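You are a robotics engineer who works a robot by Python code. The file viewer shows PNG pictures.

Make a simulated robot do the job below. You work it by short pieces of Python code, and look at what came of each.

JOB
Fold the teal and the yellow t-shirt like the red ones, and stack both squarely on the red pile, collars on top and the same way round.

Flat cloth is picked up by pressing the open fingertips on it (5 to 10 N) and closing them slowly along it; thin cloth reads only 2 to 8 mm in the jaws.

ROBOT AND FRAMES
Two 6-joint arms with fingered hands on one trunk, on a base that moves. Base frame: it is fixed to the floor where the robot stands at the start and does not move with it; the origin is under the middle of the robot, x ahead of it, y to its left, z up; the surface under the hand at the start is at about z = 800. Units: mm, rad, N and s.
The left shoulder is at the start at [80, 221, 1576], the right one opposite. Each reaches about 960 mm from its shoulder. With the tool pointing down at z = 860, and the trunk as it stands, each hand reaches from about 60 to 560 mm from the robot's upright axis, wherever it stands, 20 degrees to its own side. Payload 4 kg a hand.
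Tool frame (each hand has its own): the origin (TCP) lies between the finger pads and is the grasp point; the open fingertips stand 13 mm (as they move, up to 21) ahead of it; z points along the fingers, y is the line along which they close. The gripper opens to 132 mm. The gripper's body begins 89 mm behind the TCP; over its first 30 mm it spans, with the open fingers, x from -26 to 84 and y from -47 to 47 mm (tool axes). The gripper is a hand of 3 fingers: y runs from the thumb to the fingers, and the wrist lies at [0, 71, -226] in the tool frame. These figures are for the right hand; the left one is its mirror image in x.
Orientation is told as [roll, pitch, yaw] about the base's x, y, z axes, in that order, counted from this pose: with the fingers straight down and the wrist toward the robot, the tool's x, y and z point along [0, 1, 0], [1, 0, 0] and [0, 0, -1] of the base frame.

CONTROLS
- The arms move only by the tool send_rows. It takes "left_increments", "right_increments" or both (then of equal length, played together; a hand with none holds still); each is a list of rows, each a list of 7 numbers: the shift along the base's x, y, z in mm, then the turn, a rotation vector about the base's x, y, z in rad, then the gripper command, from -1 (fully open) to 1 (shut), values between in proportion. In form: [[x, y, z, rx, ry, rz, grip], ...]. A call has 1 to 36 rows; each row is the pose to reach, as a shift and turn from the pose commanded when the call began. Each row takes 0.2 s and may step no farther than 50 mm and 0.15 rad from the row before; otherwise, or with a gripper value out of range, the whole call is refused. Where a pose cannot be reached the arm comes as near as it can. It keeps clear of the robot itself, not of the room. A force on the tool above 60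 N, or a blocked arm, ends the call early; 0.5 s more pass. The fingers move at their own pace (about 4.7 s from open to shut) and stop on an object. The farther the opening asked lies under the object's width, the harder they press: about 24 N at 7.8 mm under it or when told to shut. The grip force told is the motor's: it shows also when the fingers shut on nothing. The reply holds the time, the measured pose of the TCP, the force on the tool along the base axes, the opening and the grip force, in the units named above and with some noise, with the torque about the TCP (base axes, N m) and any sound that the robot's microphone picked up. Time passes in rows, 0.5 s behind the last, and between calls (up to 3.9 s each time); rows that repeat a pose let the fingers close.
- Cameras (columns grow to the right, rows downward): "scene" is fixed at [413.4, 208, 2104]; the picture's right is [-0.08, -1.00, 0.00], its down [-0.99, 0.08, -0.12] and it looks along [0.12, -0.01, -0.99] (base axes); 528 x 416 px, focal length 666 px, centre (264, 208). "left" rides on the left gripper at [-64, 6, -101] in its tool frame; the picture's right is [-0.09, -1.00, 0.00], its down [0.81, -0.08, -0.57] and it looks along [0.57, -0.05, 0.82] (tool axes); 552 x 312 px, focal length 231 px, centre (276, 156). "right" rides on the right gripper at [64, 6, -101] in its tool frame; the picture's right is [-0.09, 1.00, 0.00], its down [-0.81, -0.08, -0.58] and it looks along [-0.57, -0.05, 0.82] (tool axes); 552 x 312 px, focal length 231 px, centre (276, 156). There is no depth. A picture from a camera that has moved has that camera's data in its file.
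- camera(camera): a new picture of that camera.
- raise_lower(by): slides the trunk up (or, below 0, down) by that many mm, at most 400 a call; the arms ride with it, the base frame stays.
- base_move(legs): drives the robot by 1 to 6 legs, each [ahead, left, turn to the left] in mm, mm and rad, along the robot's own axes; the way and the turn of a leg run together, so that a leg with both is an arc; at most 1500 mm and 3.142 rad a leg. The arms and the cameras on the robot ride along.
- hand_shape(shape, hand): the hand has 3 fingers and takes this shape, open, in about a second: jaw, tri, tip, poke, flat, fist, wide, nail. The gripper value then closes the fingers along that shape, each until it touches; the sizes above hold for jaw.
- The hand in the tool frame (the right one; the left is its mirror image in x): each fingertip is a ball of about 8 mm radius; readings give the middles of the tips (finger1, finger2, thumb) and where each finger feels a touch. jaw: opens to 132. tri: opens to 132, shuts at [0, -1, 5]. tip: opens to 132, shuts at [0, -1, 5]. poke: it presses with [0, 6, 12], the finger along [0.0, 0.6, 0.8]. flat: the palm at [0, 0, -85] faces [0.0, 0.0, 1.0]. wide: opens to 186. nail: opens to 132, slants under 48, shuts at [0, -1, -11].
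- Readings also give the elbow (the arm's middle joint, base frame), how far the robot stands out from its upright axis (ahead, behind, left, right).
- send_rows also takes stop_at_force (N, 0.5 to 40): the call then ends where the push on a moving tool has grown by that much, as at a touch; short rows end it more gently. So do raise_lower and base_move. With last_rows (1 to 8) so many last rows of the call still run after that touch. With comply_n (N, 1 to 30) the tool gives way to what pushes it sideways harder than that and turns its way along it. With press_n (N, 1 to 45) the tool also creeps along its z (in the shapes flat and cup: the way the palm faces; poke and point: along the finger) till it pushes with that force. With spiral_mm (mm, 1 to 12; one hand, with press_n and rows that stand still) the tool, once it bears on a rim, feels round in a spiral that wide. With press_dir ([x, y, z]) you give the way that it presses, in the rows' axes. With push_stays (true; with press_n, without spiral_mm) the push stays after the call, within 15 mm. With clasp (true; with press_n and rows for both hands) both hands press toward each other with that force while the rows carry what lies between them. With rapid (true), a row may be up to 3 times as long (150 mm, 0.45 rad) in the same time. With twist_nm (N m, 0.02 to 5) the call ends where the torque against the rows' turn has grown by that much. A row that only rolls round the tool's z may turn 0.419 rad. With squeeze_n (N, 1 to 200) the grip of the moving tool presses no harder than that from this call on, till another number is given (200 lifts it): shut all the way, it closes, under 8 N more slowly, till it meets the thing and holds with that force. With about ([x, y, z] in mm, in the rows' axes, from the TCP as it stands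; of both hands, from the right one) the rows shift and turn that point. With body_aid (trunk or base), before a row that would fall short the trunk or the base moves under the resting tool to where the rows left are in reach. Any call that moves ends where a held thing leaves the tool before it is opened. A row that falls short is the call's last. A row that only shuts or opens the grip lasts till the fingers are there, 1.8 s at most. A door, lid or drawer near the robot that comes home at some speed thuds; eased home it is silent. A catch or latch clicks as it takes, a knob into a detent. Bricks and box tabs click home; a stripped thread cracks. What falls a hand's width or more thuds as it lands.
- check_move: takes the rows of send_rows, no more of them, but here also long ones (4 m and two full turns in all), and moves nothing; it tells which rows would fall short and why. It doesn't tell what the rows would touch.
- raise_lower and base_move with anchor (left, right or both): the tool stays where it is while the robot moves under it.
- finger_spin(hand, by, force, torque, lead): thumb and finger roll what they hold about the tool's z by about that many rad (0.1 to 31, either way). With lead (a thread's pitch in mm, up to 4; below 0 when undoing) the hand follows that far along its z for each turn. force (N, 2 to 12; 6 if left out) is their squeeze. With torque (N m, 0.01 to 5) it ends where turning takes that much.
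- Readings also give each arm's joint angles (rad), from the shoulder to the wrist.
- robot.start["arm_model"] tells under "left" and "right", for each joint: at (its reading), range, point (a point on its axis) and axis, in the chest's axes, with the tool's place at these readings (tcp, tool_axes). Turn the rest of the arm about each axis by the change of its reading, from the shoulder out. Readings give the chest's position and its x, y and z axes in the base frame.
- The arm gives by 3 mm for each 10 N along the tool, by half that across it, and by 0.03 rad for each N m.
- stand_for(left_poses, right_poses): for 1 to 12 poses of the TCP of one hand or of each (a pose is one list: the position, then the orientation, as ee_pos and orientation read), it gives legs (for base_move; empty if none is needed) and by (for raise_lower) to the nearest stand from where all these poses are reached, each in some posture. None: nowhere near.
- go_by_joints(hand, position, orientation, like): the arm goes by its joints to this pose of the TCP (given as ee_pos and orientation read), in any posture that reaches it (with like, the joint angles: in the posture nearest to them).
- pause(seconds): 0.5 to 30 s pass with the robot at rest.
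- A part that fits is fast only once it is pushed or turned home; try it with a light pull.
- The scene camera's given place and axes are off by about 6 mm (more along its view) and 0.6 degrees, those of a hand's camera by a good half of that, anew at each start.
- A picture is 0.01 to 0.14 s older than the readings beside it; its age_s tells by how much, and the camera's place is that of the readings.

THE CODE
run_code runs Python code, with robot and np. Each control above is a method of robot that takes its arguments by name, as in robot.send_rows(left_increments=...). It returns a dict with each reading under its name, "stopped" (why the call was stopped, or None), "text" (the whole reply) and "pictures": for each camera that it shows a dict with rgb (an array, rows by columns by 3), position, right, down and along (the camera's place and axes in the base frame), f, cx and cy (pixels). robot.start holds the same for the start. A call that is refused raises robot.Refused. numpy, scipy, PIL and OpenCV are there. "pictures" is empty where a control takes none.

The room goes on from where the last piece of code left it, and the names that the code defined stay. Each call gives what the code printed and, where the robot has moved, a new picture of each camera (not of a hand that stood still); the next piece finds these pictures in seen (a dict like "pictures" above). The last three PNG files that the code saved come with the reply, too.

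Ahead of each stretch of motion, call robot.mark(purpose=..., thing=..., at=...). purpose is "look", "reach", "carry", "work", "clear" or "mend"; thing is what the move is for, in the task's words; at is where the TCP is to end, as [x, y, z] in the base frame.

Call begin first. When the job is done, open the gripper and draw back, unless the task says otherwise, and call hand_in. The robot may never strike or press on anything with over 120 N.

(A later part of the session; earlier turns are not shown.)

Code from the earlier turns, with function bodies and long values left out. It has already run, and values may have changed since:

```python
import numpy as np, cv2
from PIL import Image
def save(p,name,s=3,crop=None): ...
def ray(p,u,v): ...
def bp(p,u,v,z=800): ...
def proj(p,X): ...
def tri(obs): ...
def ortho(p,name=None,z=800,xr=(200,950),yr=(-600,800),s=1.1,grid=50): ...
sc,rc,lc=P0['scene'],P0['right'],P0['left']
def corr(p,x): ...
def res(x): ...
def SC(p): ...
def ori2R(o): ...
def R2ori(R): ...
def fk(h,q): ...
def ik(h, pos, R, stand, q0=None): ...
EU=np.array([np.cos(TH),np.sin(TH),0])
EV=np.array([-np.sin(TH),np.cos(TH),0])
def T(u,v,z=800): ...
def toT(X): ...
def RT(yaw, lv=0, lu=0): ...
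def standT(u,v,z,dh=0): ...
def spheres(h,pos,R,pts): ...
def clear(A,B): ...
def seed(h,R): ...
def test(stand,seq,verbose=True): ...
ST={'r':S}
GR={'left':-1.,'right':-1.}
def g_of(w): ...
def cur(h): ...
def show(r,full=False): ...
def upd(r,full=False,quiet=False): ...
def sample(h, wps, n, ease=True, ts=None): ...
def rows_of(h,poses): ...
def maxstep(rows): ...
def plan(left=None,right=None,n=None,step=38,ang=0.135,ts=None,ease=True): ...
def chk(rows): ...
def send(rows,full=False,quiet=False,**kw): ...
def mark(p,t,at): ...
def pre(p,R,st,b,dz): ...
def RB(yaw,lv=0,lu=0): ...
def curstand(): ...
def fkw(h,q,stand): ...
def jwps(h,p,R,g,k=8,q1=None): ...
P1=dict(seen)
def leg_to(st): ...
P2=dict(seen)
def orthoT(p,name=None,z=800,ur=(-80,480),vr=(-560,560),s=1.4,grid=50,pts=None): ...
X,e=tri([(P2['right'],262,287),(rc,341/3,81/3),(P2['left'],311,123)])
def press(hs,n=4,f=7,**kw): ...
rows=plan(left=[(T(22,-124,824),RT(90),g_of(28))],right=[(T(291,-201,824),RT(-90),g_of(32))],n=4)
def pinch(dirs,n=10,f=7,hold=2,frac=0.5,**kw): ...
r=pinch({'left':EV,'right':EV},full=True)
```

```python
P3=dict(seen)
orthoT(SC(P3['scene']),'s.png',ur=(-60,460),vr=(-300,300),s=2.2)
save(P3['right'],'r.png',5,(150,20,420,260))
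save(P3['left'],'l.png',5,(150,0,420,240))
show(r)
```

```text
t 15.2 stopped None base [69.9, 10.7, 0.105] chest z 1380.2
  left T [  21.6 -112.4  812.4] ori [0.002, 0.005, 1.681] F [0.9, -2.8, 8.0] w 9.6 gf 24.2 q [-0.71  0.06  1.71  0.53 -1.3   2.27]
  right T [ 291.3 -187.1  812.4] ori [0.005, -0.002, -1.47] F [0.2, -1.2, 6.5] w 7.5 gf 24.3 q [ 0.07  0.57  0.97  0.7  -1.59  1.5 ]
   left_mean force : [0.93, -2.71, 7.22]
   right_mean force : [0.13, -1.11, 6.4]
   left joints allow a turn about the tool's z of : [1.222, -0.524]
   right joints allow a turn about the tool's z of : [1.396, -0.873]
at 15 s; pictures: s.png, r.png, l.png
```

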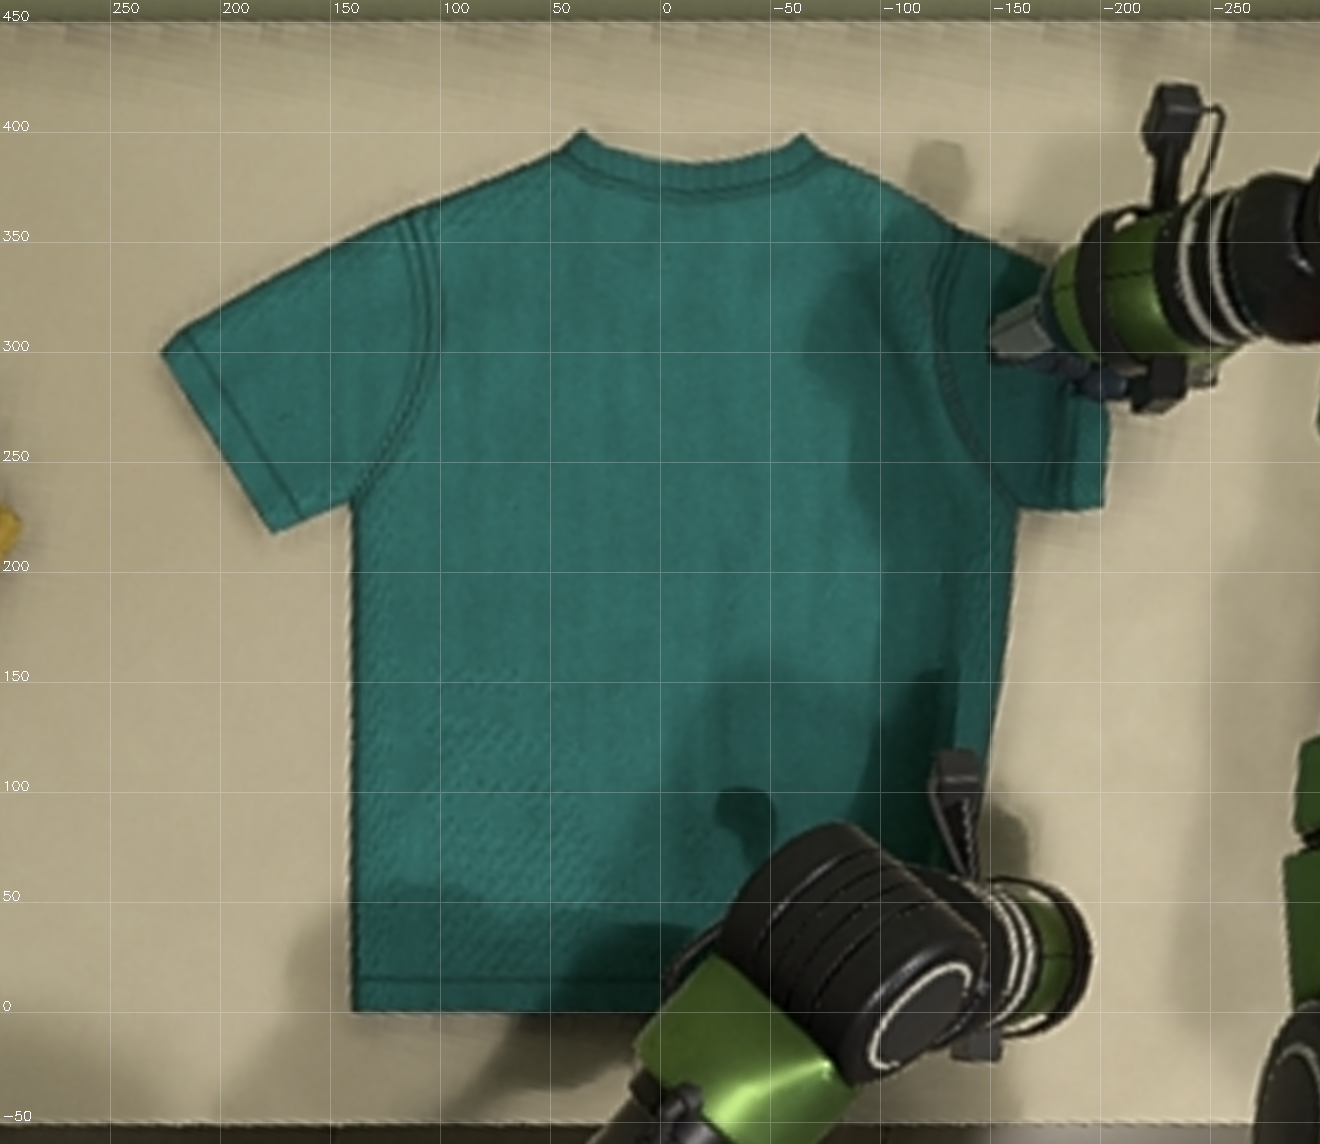

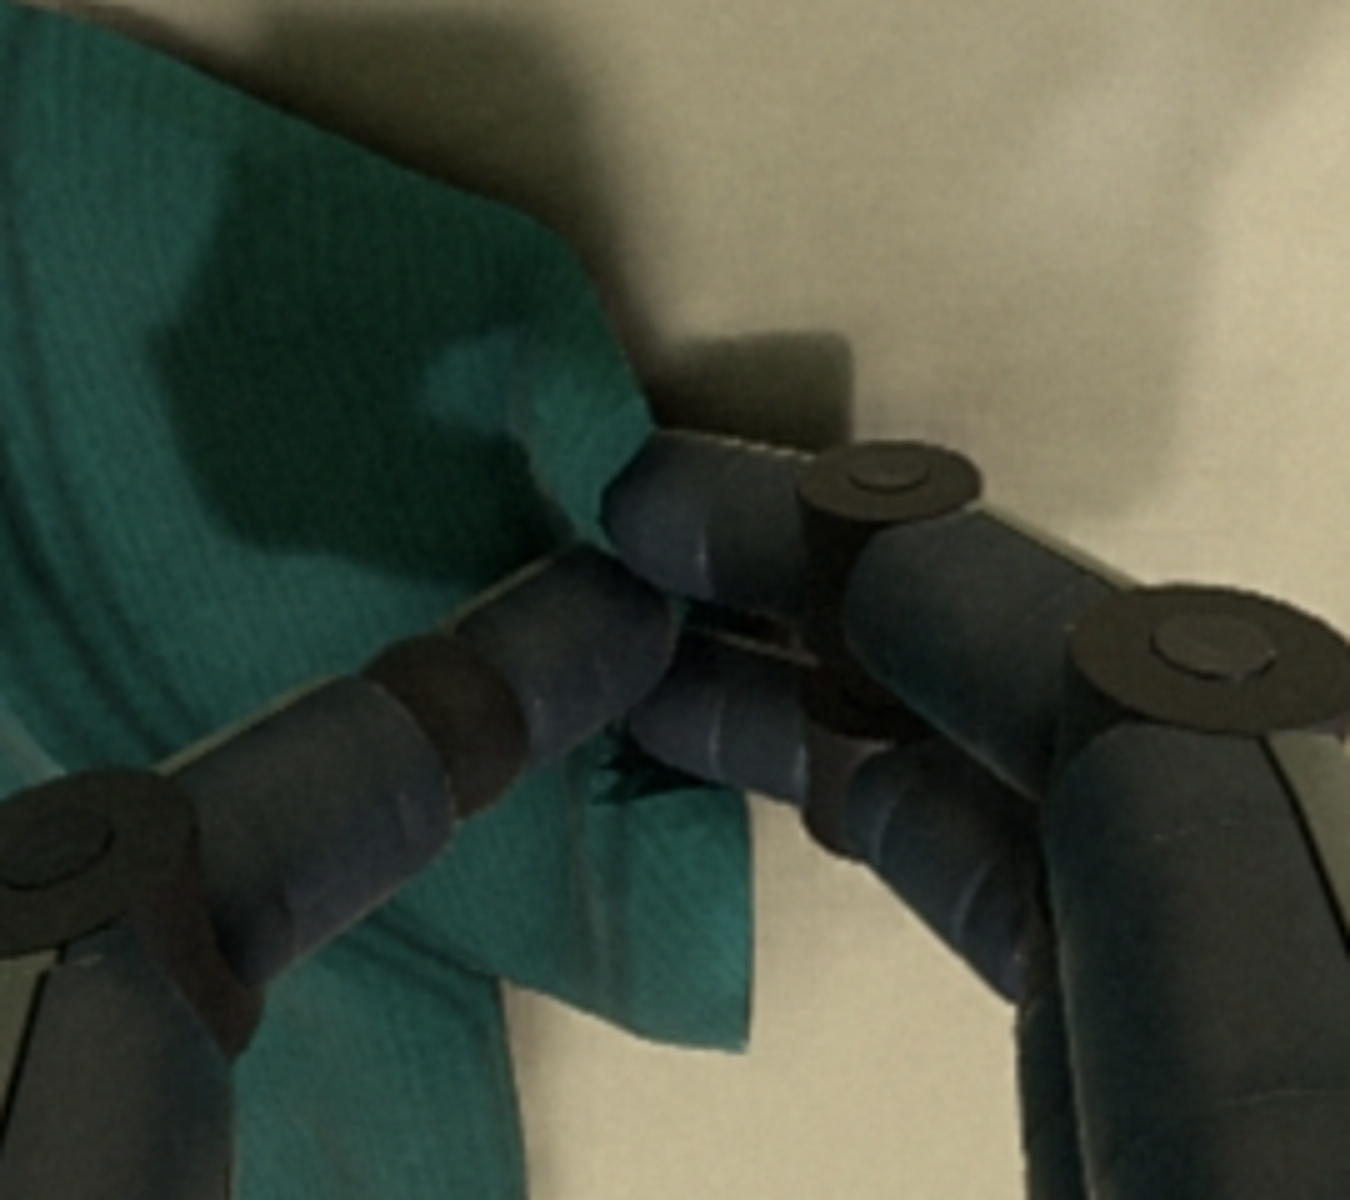

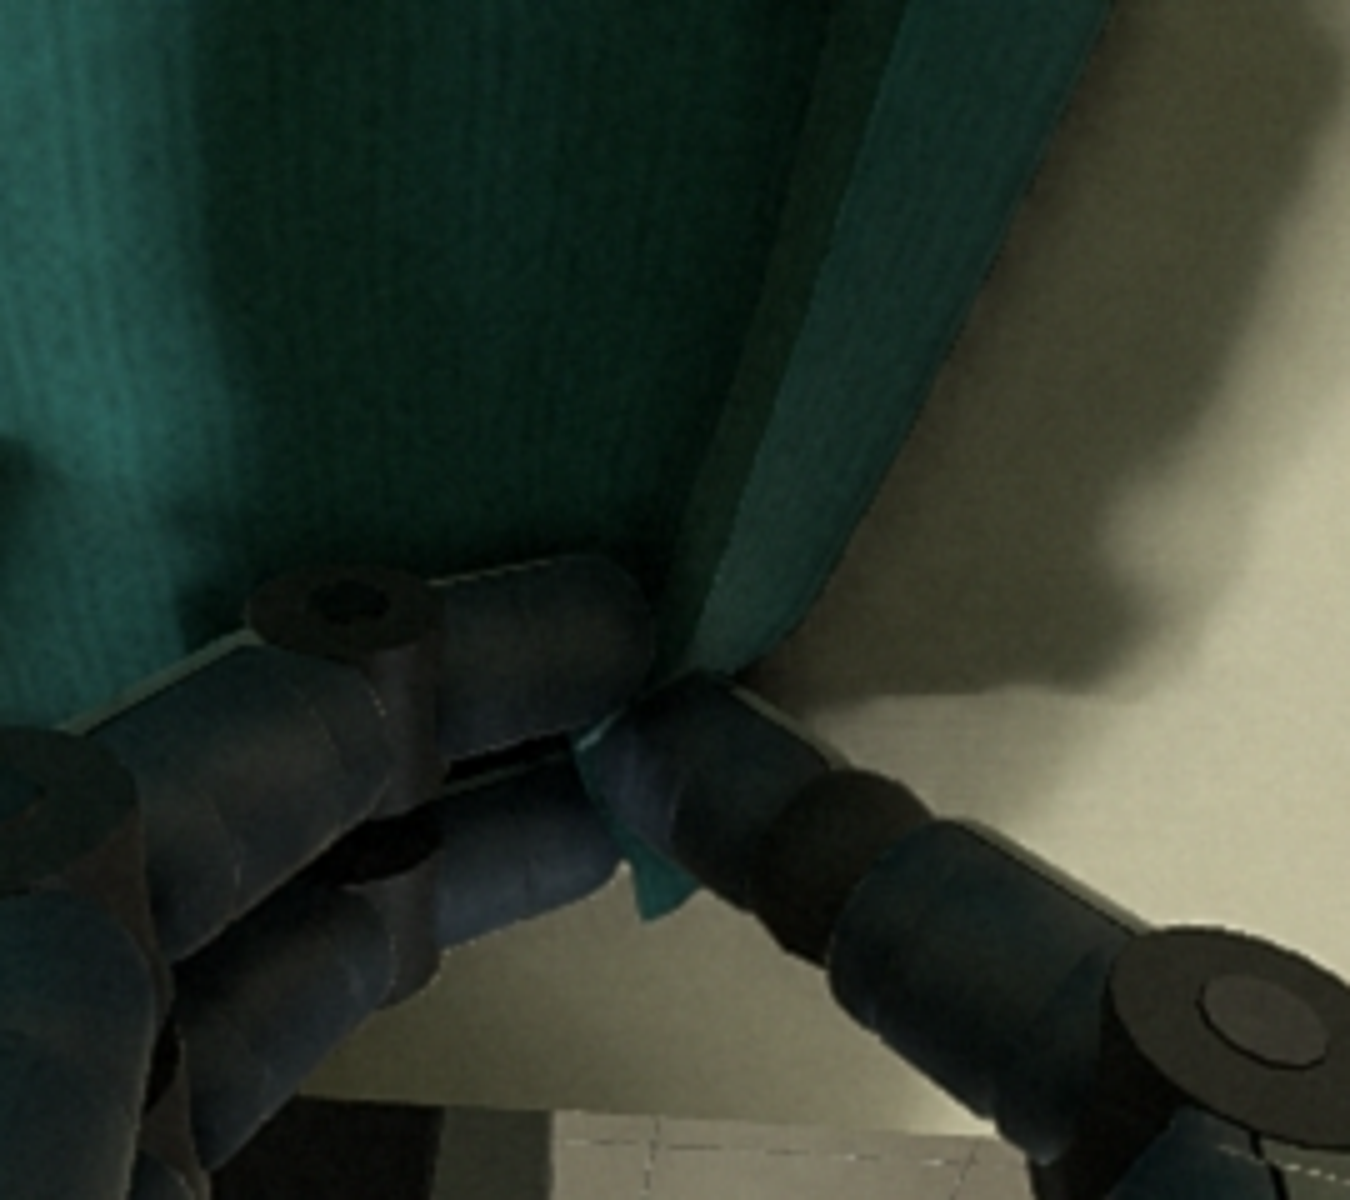

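```python
mark('work','teal t-shirt, fold right side in',T(291,-12,835))
wl=[(T(22,-106,830),RT(90,8),1),(T(22,-94,842),RT(90,20),1),(T(22,-80,842),RT(90,33),1),(T(22,-70,832),RT(90,45),1)]
wr=[(T(291,-160,865),RT(-90,5),1),(T(291,-98,888),RT(-90,15),1),(T(291,-42,870),RT(-90,28),1),(T(291,-12,835),RT(-90,38),1)]
rows=plan(left=wl,right=wr,n=16,ts=np.array([1,2,3,4.]))
c=chk(rows)
if 'short' not in c['text']: r=send(rows)
```

```text
rows [16, 16] check: every row is in reach
left fingertips at the last pose, as now bent (base frame): [[474.0, -19.0, 824.0], [450.0, -21.0, 823.0], [463.0, -27.0, 834.0]]
right fingertips at the last pose, as now bent (base frame): [[736.0, 58.0, 833.0], [712.0, 56.0, 834.0], [723.0, 66.0, 829.0]]
t 19.4 stopped None base [69.9, 10.6, 0.105] chest z 1380.4
  left T [ 22.  -68.2 829.2] ori [-0.007, 0.778, 1.672] F [2.2, -1.6, -0.1] w 8.4 gf 24.0 q [-0.27 -0.16  1.66  1.49 -1.29  1.51]
  right T [290.3 -10.1 832. ] ori [-0.005, -0.66, -1.464] F [0.9, 1.2, 0.6] w 5.7 gf 23.7 q [-0.47  0.99  0.24  0.04 -1.21  2.03]
   left joints allow a turn about the tool's z of : [1.396, -1.047]
   right joints allow a turn about the tool's z of : [0.873, 0.0]
at 19 s; pictures: scene, right, left
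```

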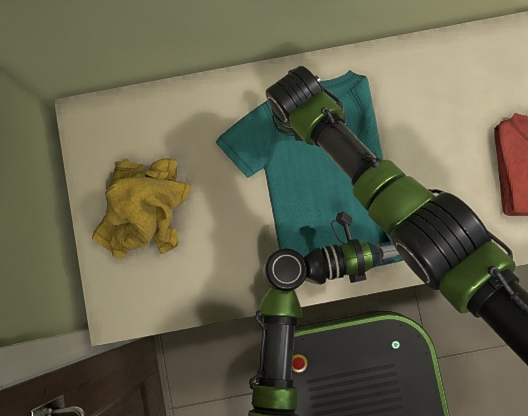

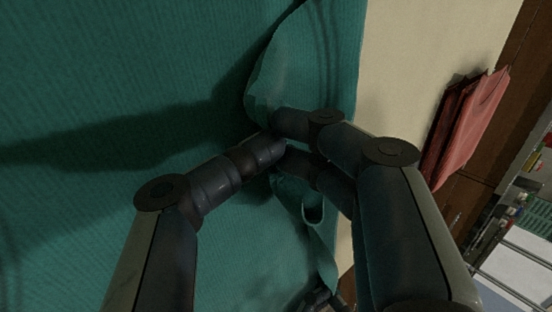

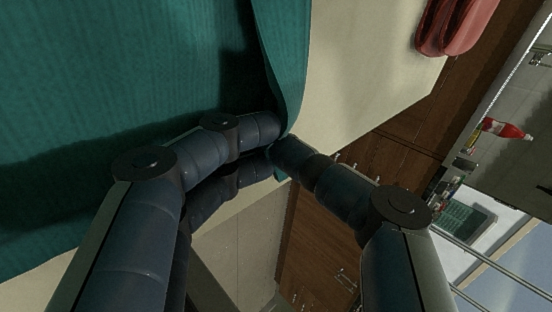

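```python
P4=dict(seen)
orthoT(SC(P4['scene']),'s.png',ur=(-60,460),vr=(-300,300),s=2.2,z=806)
save(P4['right'],'r.png',4,(150,0,530,312))
save(P4['left'],'l.png',4,(130,0,510,260))
```

```text
at 19 s; pictures: s.png, r.png, l.png
```

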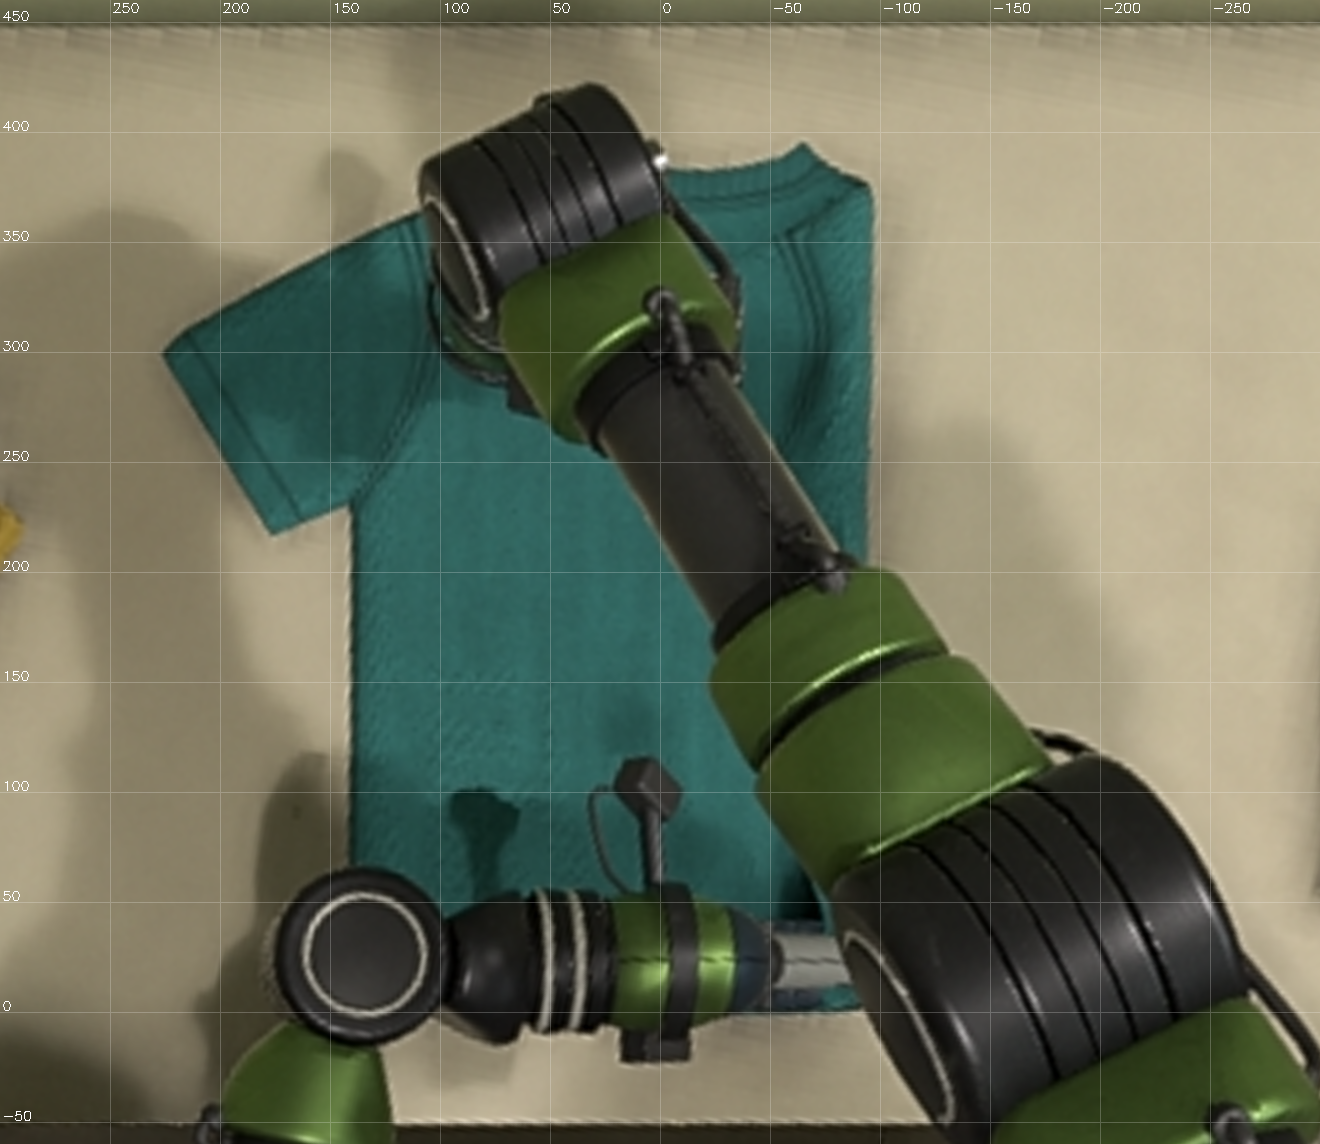

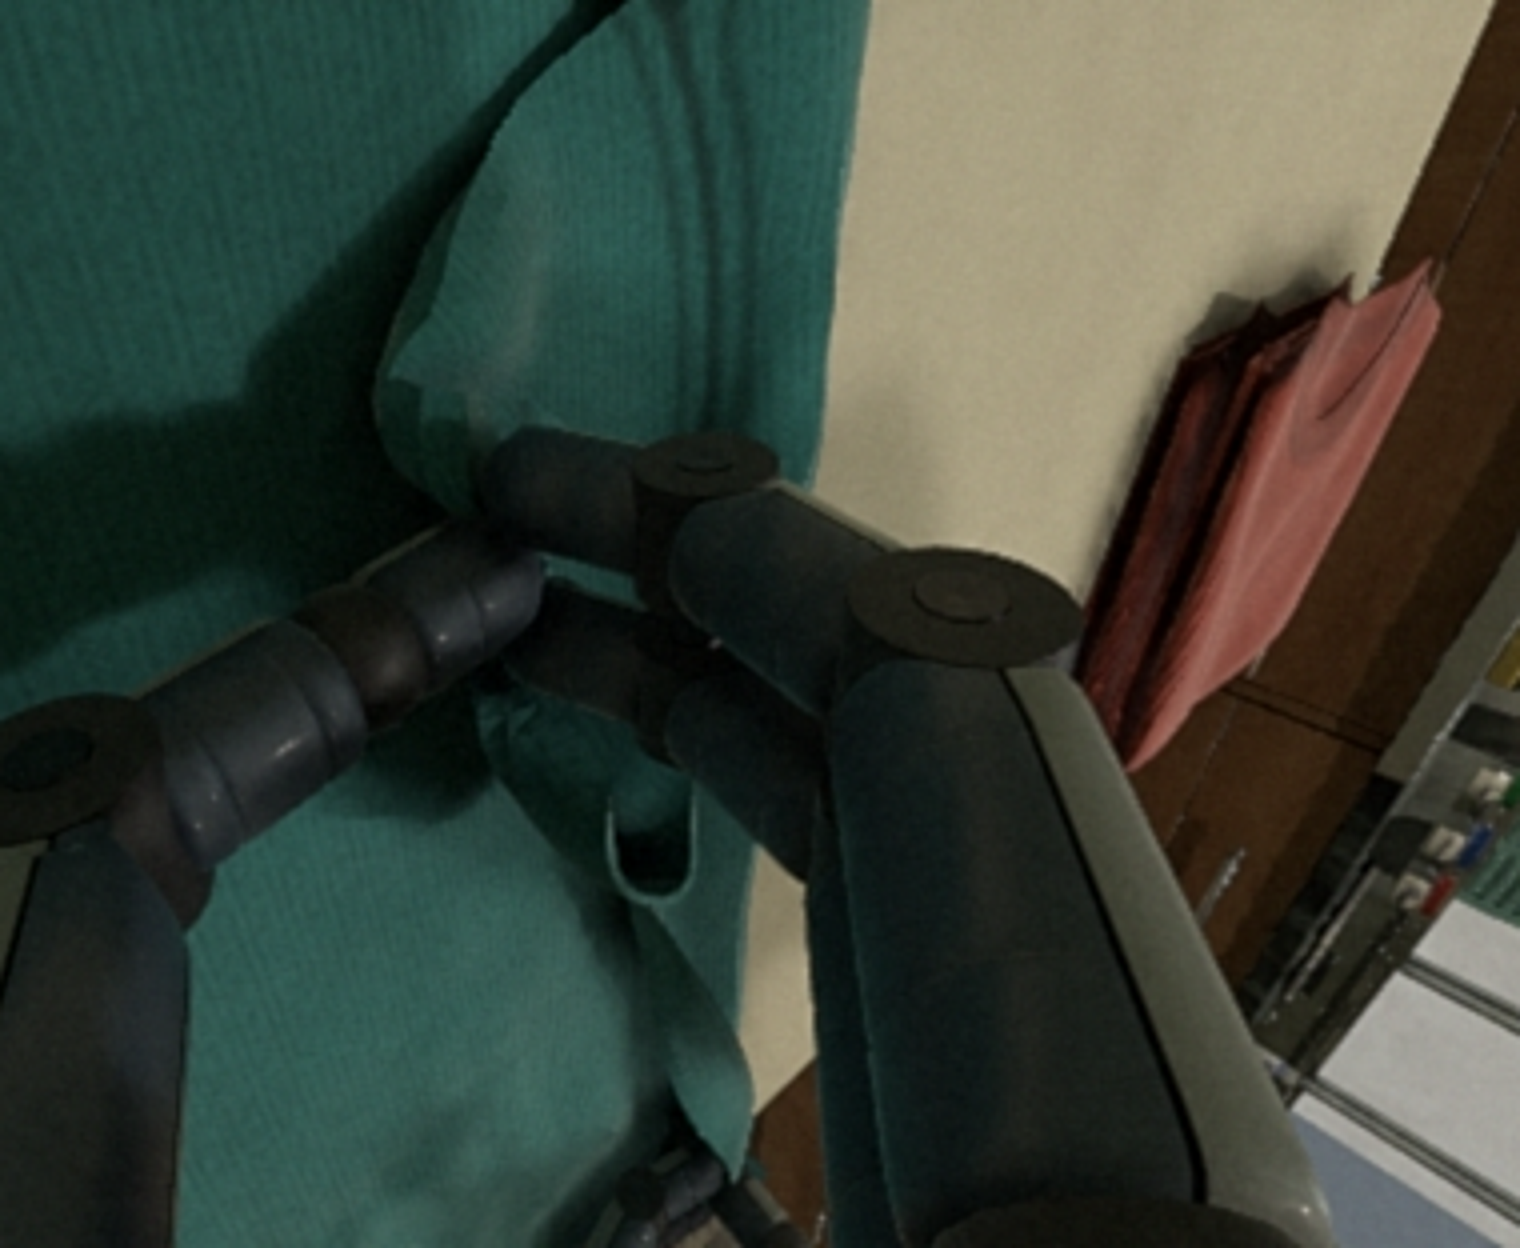

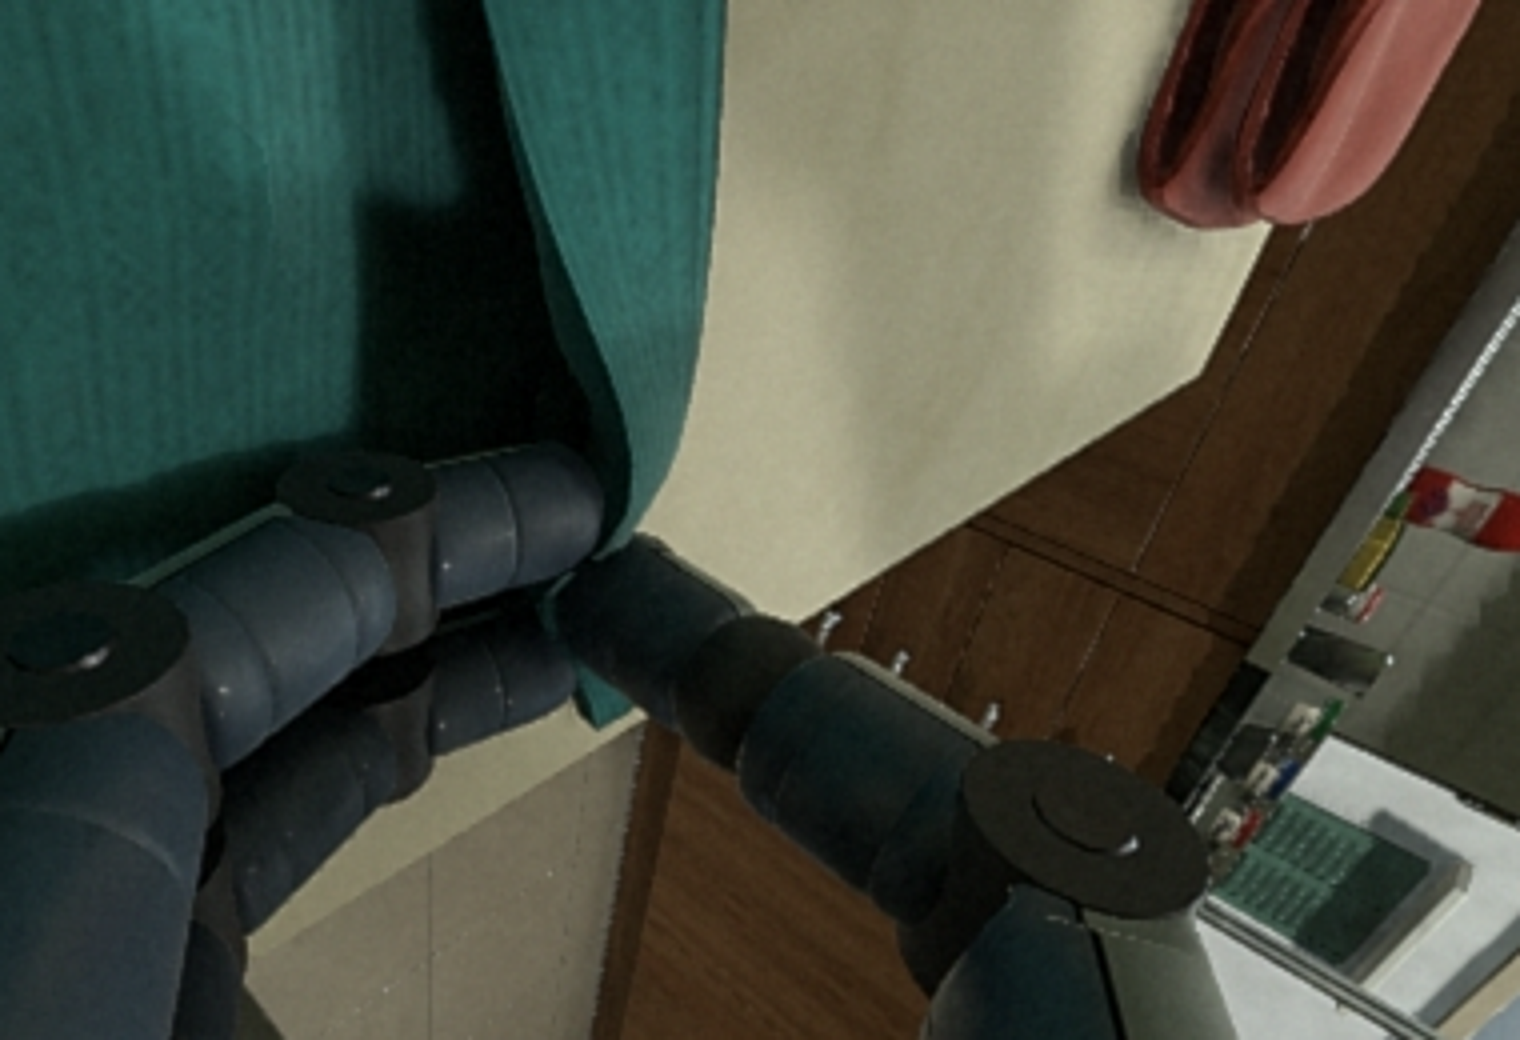

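```python
mark('clear','teal t-shirt, right flap',T(285,35,870))
wl=[(T(22,-66,831),RT(90,45),g_of(22)),(T(22,-45,840),RT(90,45),g_of(30)),(T(40,10,880),RT(90,35),g_of(32))]
wr=[(T(291,-9,833),RT(-90,38),g_of(22)),(T(287,12,842),RT(-90,33),g_of(30)),(T(270,35,885),RT(-90,18),g_of(30))]
rows=plan(left=wl,right=wr,n=11,ts=np.array([4,7,11.]),ease=False)
c=chk(rows)
if 'short' not in c['text']: r=send(rows)
```

```text
rows [11, 11] check: every row is in reach
left fingertips at the last pose, as now bent (base frame): [[484.0, 62.0, 874.0], [460.0, 60.0, 874.0], [473.0, 52.0, 883.0]]
right fingertips at the last pose, as now bent (base frame): [[710.0, 100.0, 885.0], [686.0, 97.0, 885.0], [697.0, 109.0, 884.0]]
t 23.0 stopped None base [69.9, 10.6, 0.105] chest z 1379.8
  left T [ 40.2   8.6 879. ] ori [-0.002, 0.614, 1.672] F [1.3, -1.3, -0.5] w 31.5 gf 0.1 q [-0.09 -0.15  1.89  1.3  -1.53  1.75]
  right T [269.2  33.1 885.4] ori [0.0, -0.316, -1.466] F [0.0, 1.6, 0.0] w 28.8 gf 0.1 q [-0.43  0.68  1.04  0.35 -1.55  2.02]
   left joints allow a turn about the tool's z of : [0.698, -1.047]
   right joints allow a turn about the tool's z of : [0.873, -0.873]
at 23 s; pictures: scene, right, left
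```

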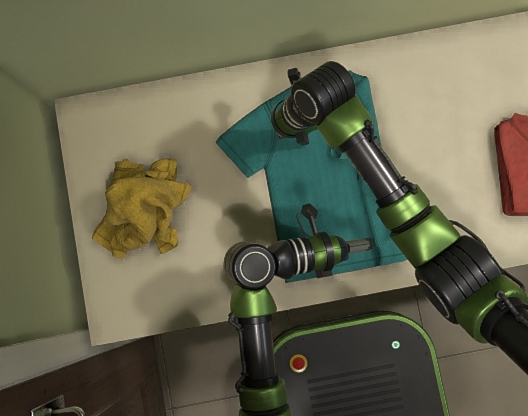

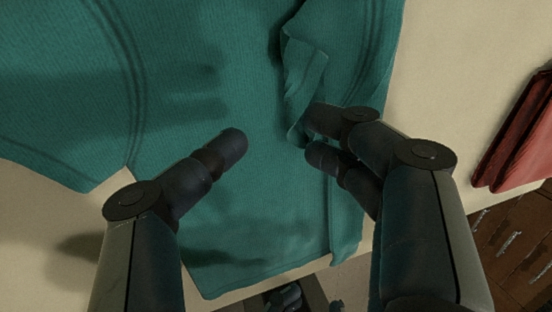

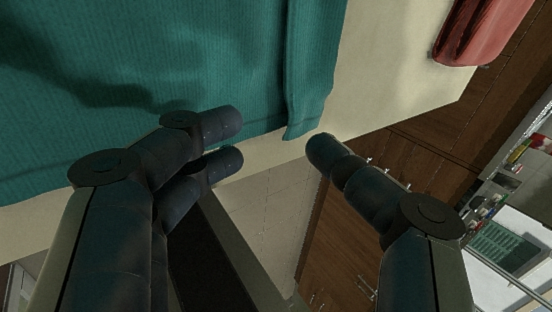

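```python
P5=dict(seen)
orthoT(SC(P5['scene']),'s.png',ur=(-60,460),vr=(-300,300),s=2.2,z=808)
save(P5['right'],'r.png',4,(170,0,450,312))
orthoT(P5['left'],'l.png',ur=(-40,160),vr=(-160,60),s=5,z=812,grid=20)
```

```text
at 23 s; pictures: s.png, r.png, l.png
```

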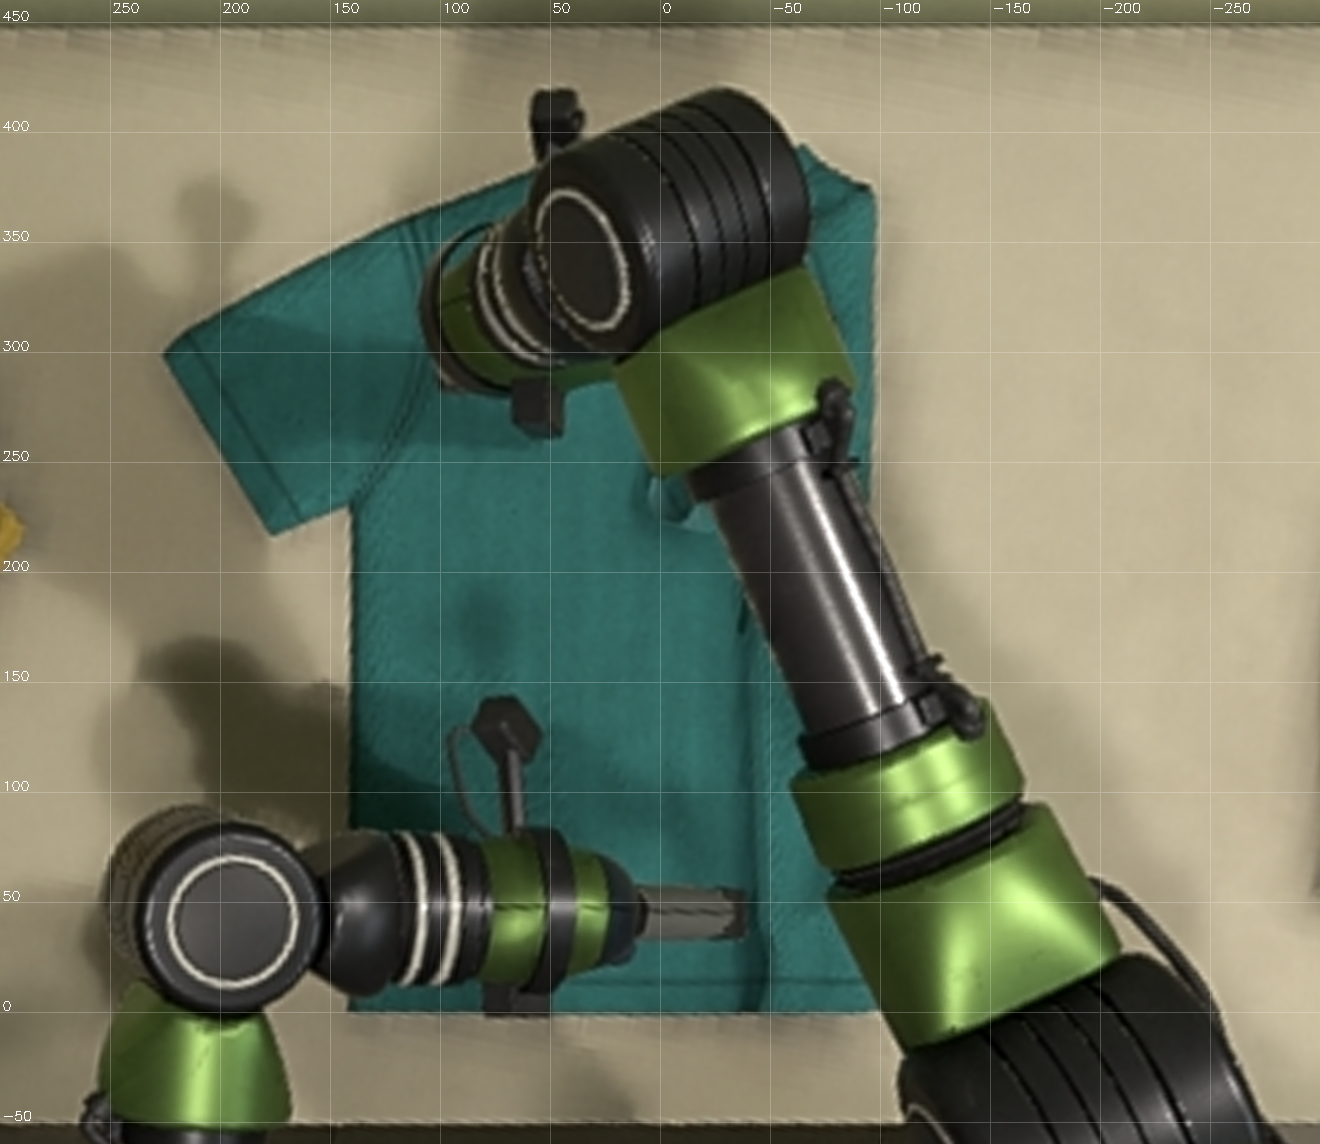

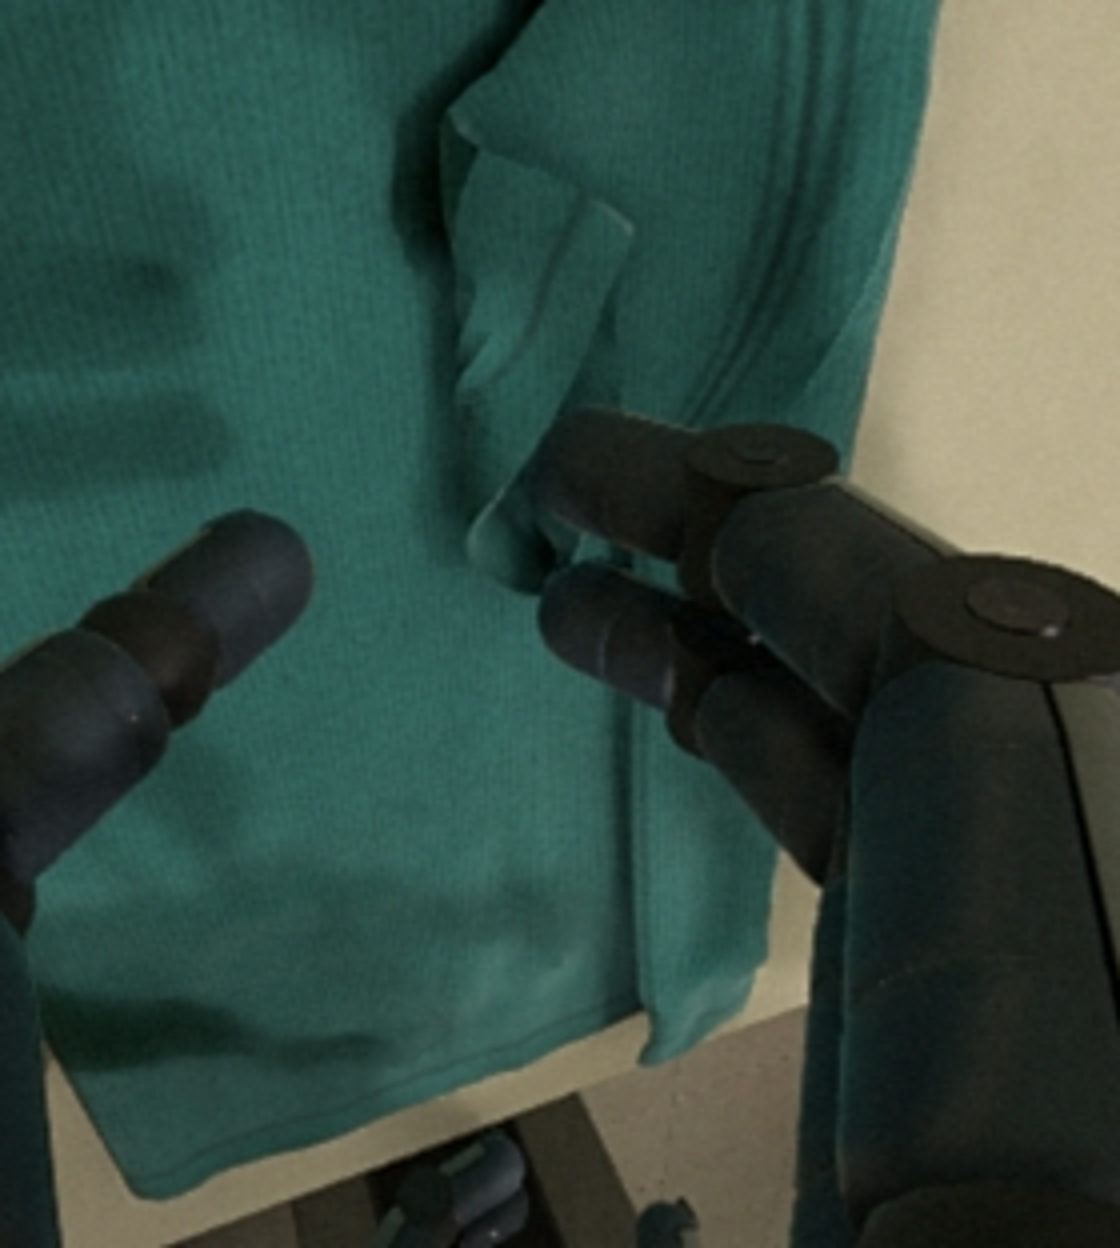

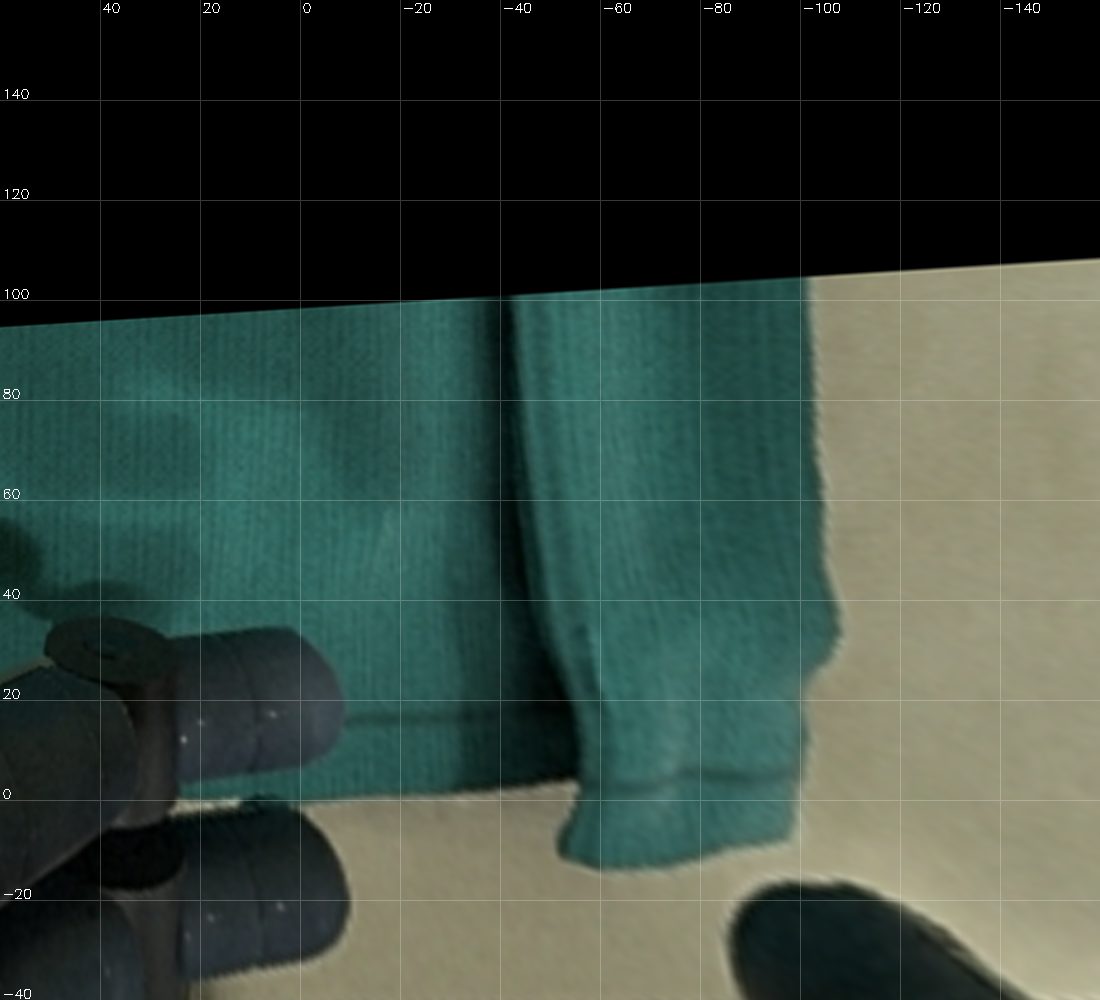

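```python
p=P5['right']
for n,(a,b_) in dict(tip=(632,232),tip2=(590,197),apexTop=(447,112),apexMid=(460,390),apexLow=(470,550),cuffmid=(560,410)).items():
    print(n,[toT(bp(p,170+a/4,b_/4,z))[:2].round() for z in(812,822,832)])
X,e=tri([(p,170+470/4,550/4),(SC(P5['scene']),*proj(SC(P5['scene']),T(230,5,808)))]);print(toT(X),e)
orthoT(p,'r.png',ur=(150,360),vr=(-130,100),s=5,z=818,grid=20)
```

```text
tip [array([289., -37.]), array([291., -31.]), array([294., -26.])]
tip2 [array([296., -28.]), array([299., -23.]), array([301., -18.])]
apexTop [array([314.,  -0.]), array([315.,   3.]), array([316.,   6.])]
apexMid [array([264.,   1.]), array([268.,   4.]), array([272.,   8.])]
apexLow [array([227.,   2.]), array([233.,   5.]), array([239.,   8.])]
cuffmid [array([255., -21.]), array([260., -16.]), array([264., -12.])]
[228.993   4.52  816.206] [array([-1.7,  0.6]), array([ 0.7, -0.4])]
at 23 s; pictures: r.png
```

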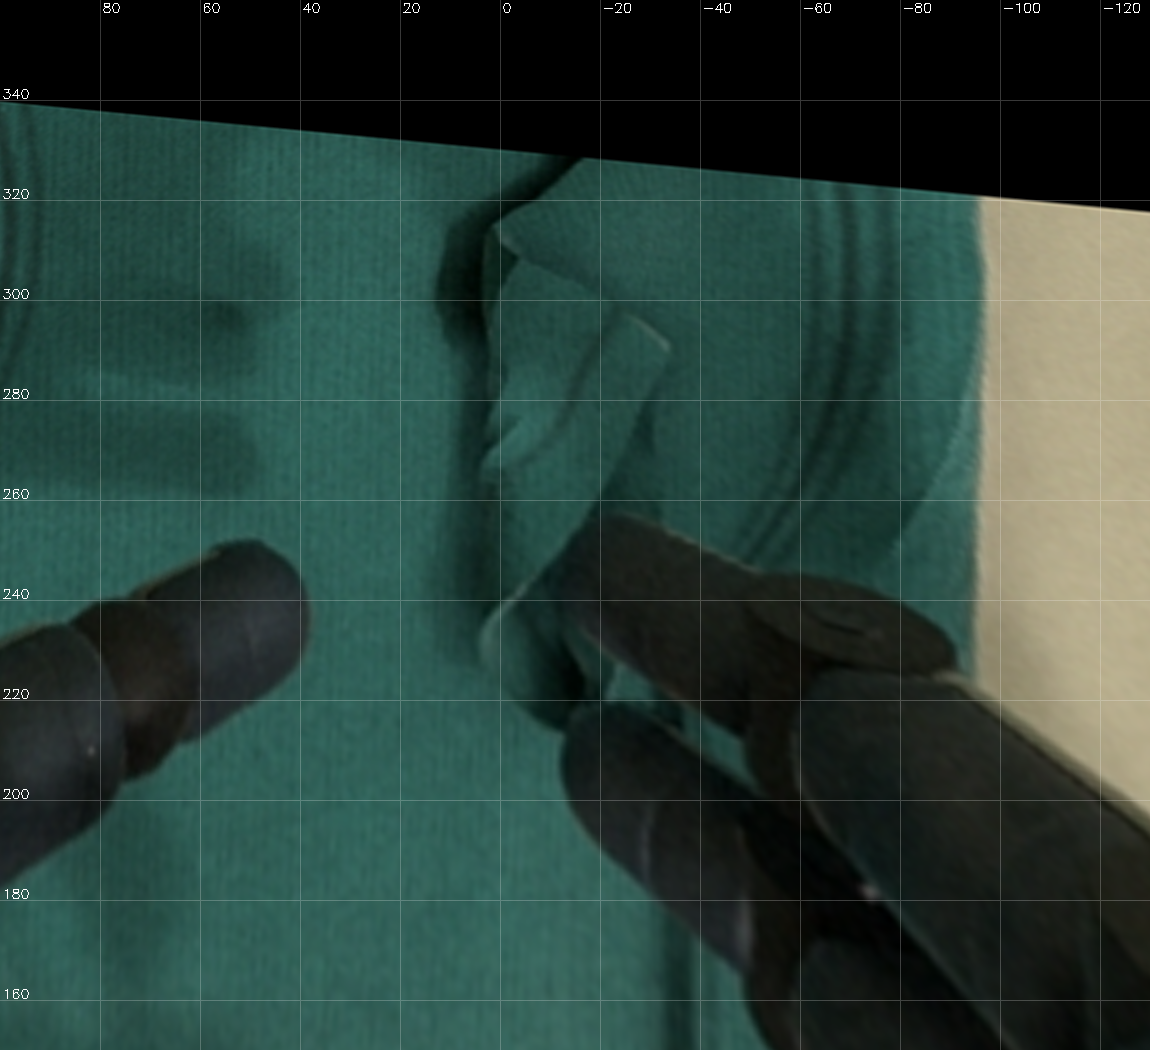

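```python
mark('mend','teal t-shirt, right sleeve tip',T(282,-17,835))
wl=[(T(130,120,890),RT(90,18),g_of(32)),(T(294,190,872),RT(90),g_of(32))]
wr=[(T(278,-8,868),RT(-90,-3),g_of(45)),(T(282,-18,835),RT(-90,-15),g_of(50))]
rows=plan(left=wl,right=wr,n=12,ts=np.array([1,2.]))
c=chk(rows)
if 'short' not in c['text']: r=send(rows)
```

```text
rows [12, 12] check: every row is in reach
left fingertips at the last pose, as now bent (base frame): [[715.0, 289.0, 867.0], [691.0, 286.0, 867.0], [708.0, 239.0, 868.0]]
right fingertips at the last pose, as now bent (base frame): [[730.0, 36.0, 824.0], [706.0, 34.0, 824.0], [713.0, 80.0, 838.0]]
t 26.0 stopped None base [69.9, 10.6, 0.105] chest z 1379.8
  left T [293.6 189.9 872.1] ori [0.005, 0.004, 1.67] F [0.7, -0.3, 0.2] w 31.5 gf 0.1 q [ 0.06  0.57  1.16  0.71 -1.74  1.62]
  right T [282.4 -17.8 835. ] ori [0.002, 0.265, -1.464] F [-0.2, 1.7, 0.1] w 48.3 gf 0.1 q [-0.13  0.55  1.    0.96 -1.46  1.62]
   left joints allow a turn about the tool's z of : [0.524, -1.396]
   right joints allow a turn about the tool's z of : [1.222, -1.047]
at 26 s; pictures: scene, right, left
```

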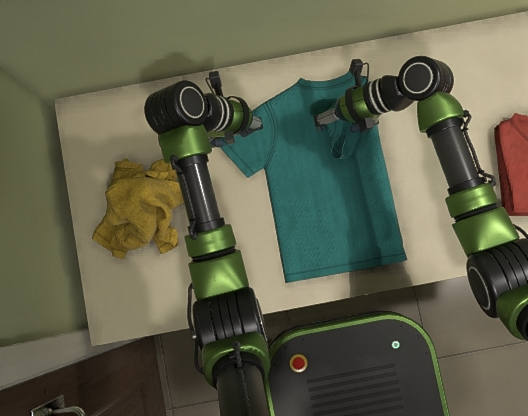

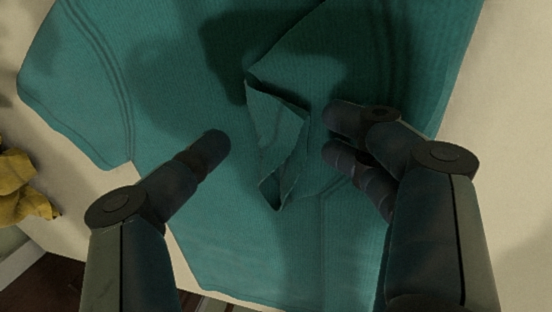

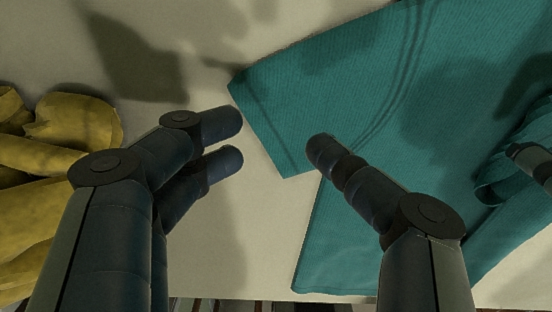

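```python
P6=dict(seen)
save(P6['right'],'r.png',6,(200,30,420,230))
X,e=tri([(P5['right'],170+632/4,232/4),(P6['right'],309,116)]);print('tip',toT(X),e)
X,e=tri([(P5['right'],170+447/4,112/4),(P6['right'],245,70)]);print('apexTop',toT(X),e)
orthoT(SC(P6['scene']),'s.png',ur=(-60,460),vr=(-300,300),s=2.2,z=808)
show(ST['r']);print(ST['r']['right_fingertips'])
```

```text
tip [290.95  -33.289 817.931] [array([-0.4, -0.8]), array([0.3, 1.2])]
apexTop [315.086   0.81  815.142] [array([-0.3, -1. ]), array([0.3, 1.3])]
t 26.0 stopped None base [69.9, 10.6, 0.105] chest z 1379.8
  left T [293.6 189.9 872.1] ori [0.005, 0.004, 1.67] F [0.7, -0.3, 0.2] w 31.5 gf 0.1 q [ 0.06  0.57  1.16  0.71 -1.74  1.62]
  right T [282.4 -17.8 835. ] ori [0.002, 0.265, -1.464] F [-0.2, 1.7, 0.1] w 48.3 gf 0.1 q [-0.13  0.55  1.    0.96 -1.46  1.62]
   left joints allow a turn about the tool's z of : [0.524, -1.396]
   right joints allow a turn about the tool's z of : [1.222, -1.047]
[[12.1, 31.8, 5.1], [-11.6, 32.1, 5.5], [0.0, -33.7, 3.6]]
at 26 s; pictures: r.png, s.png
```

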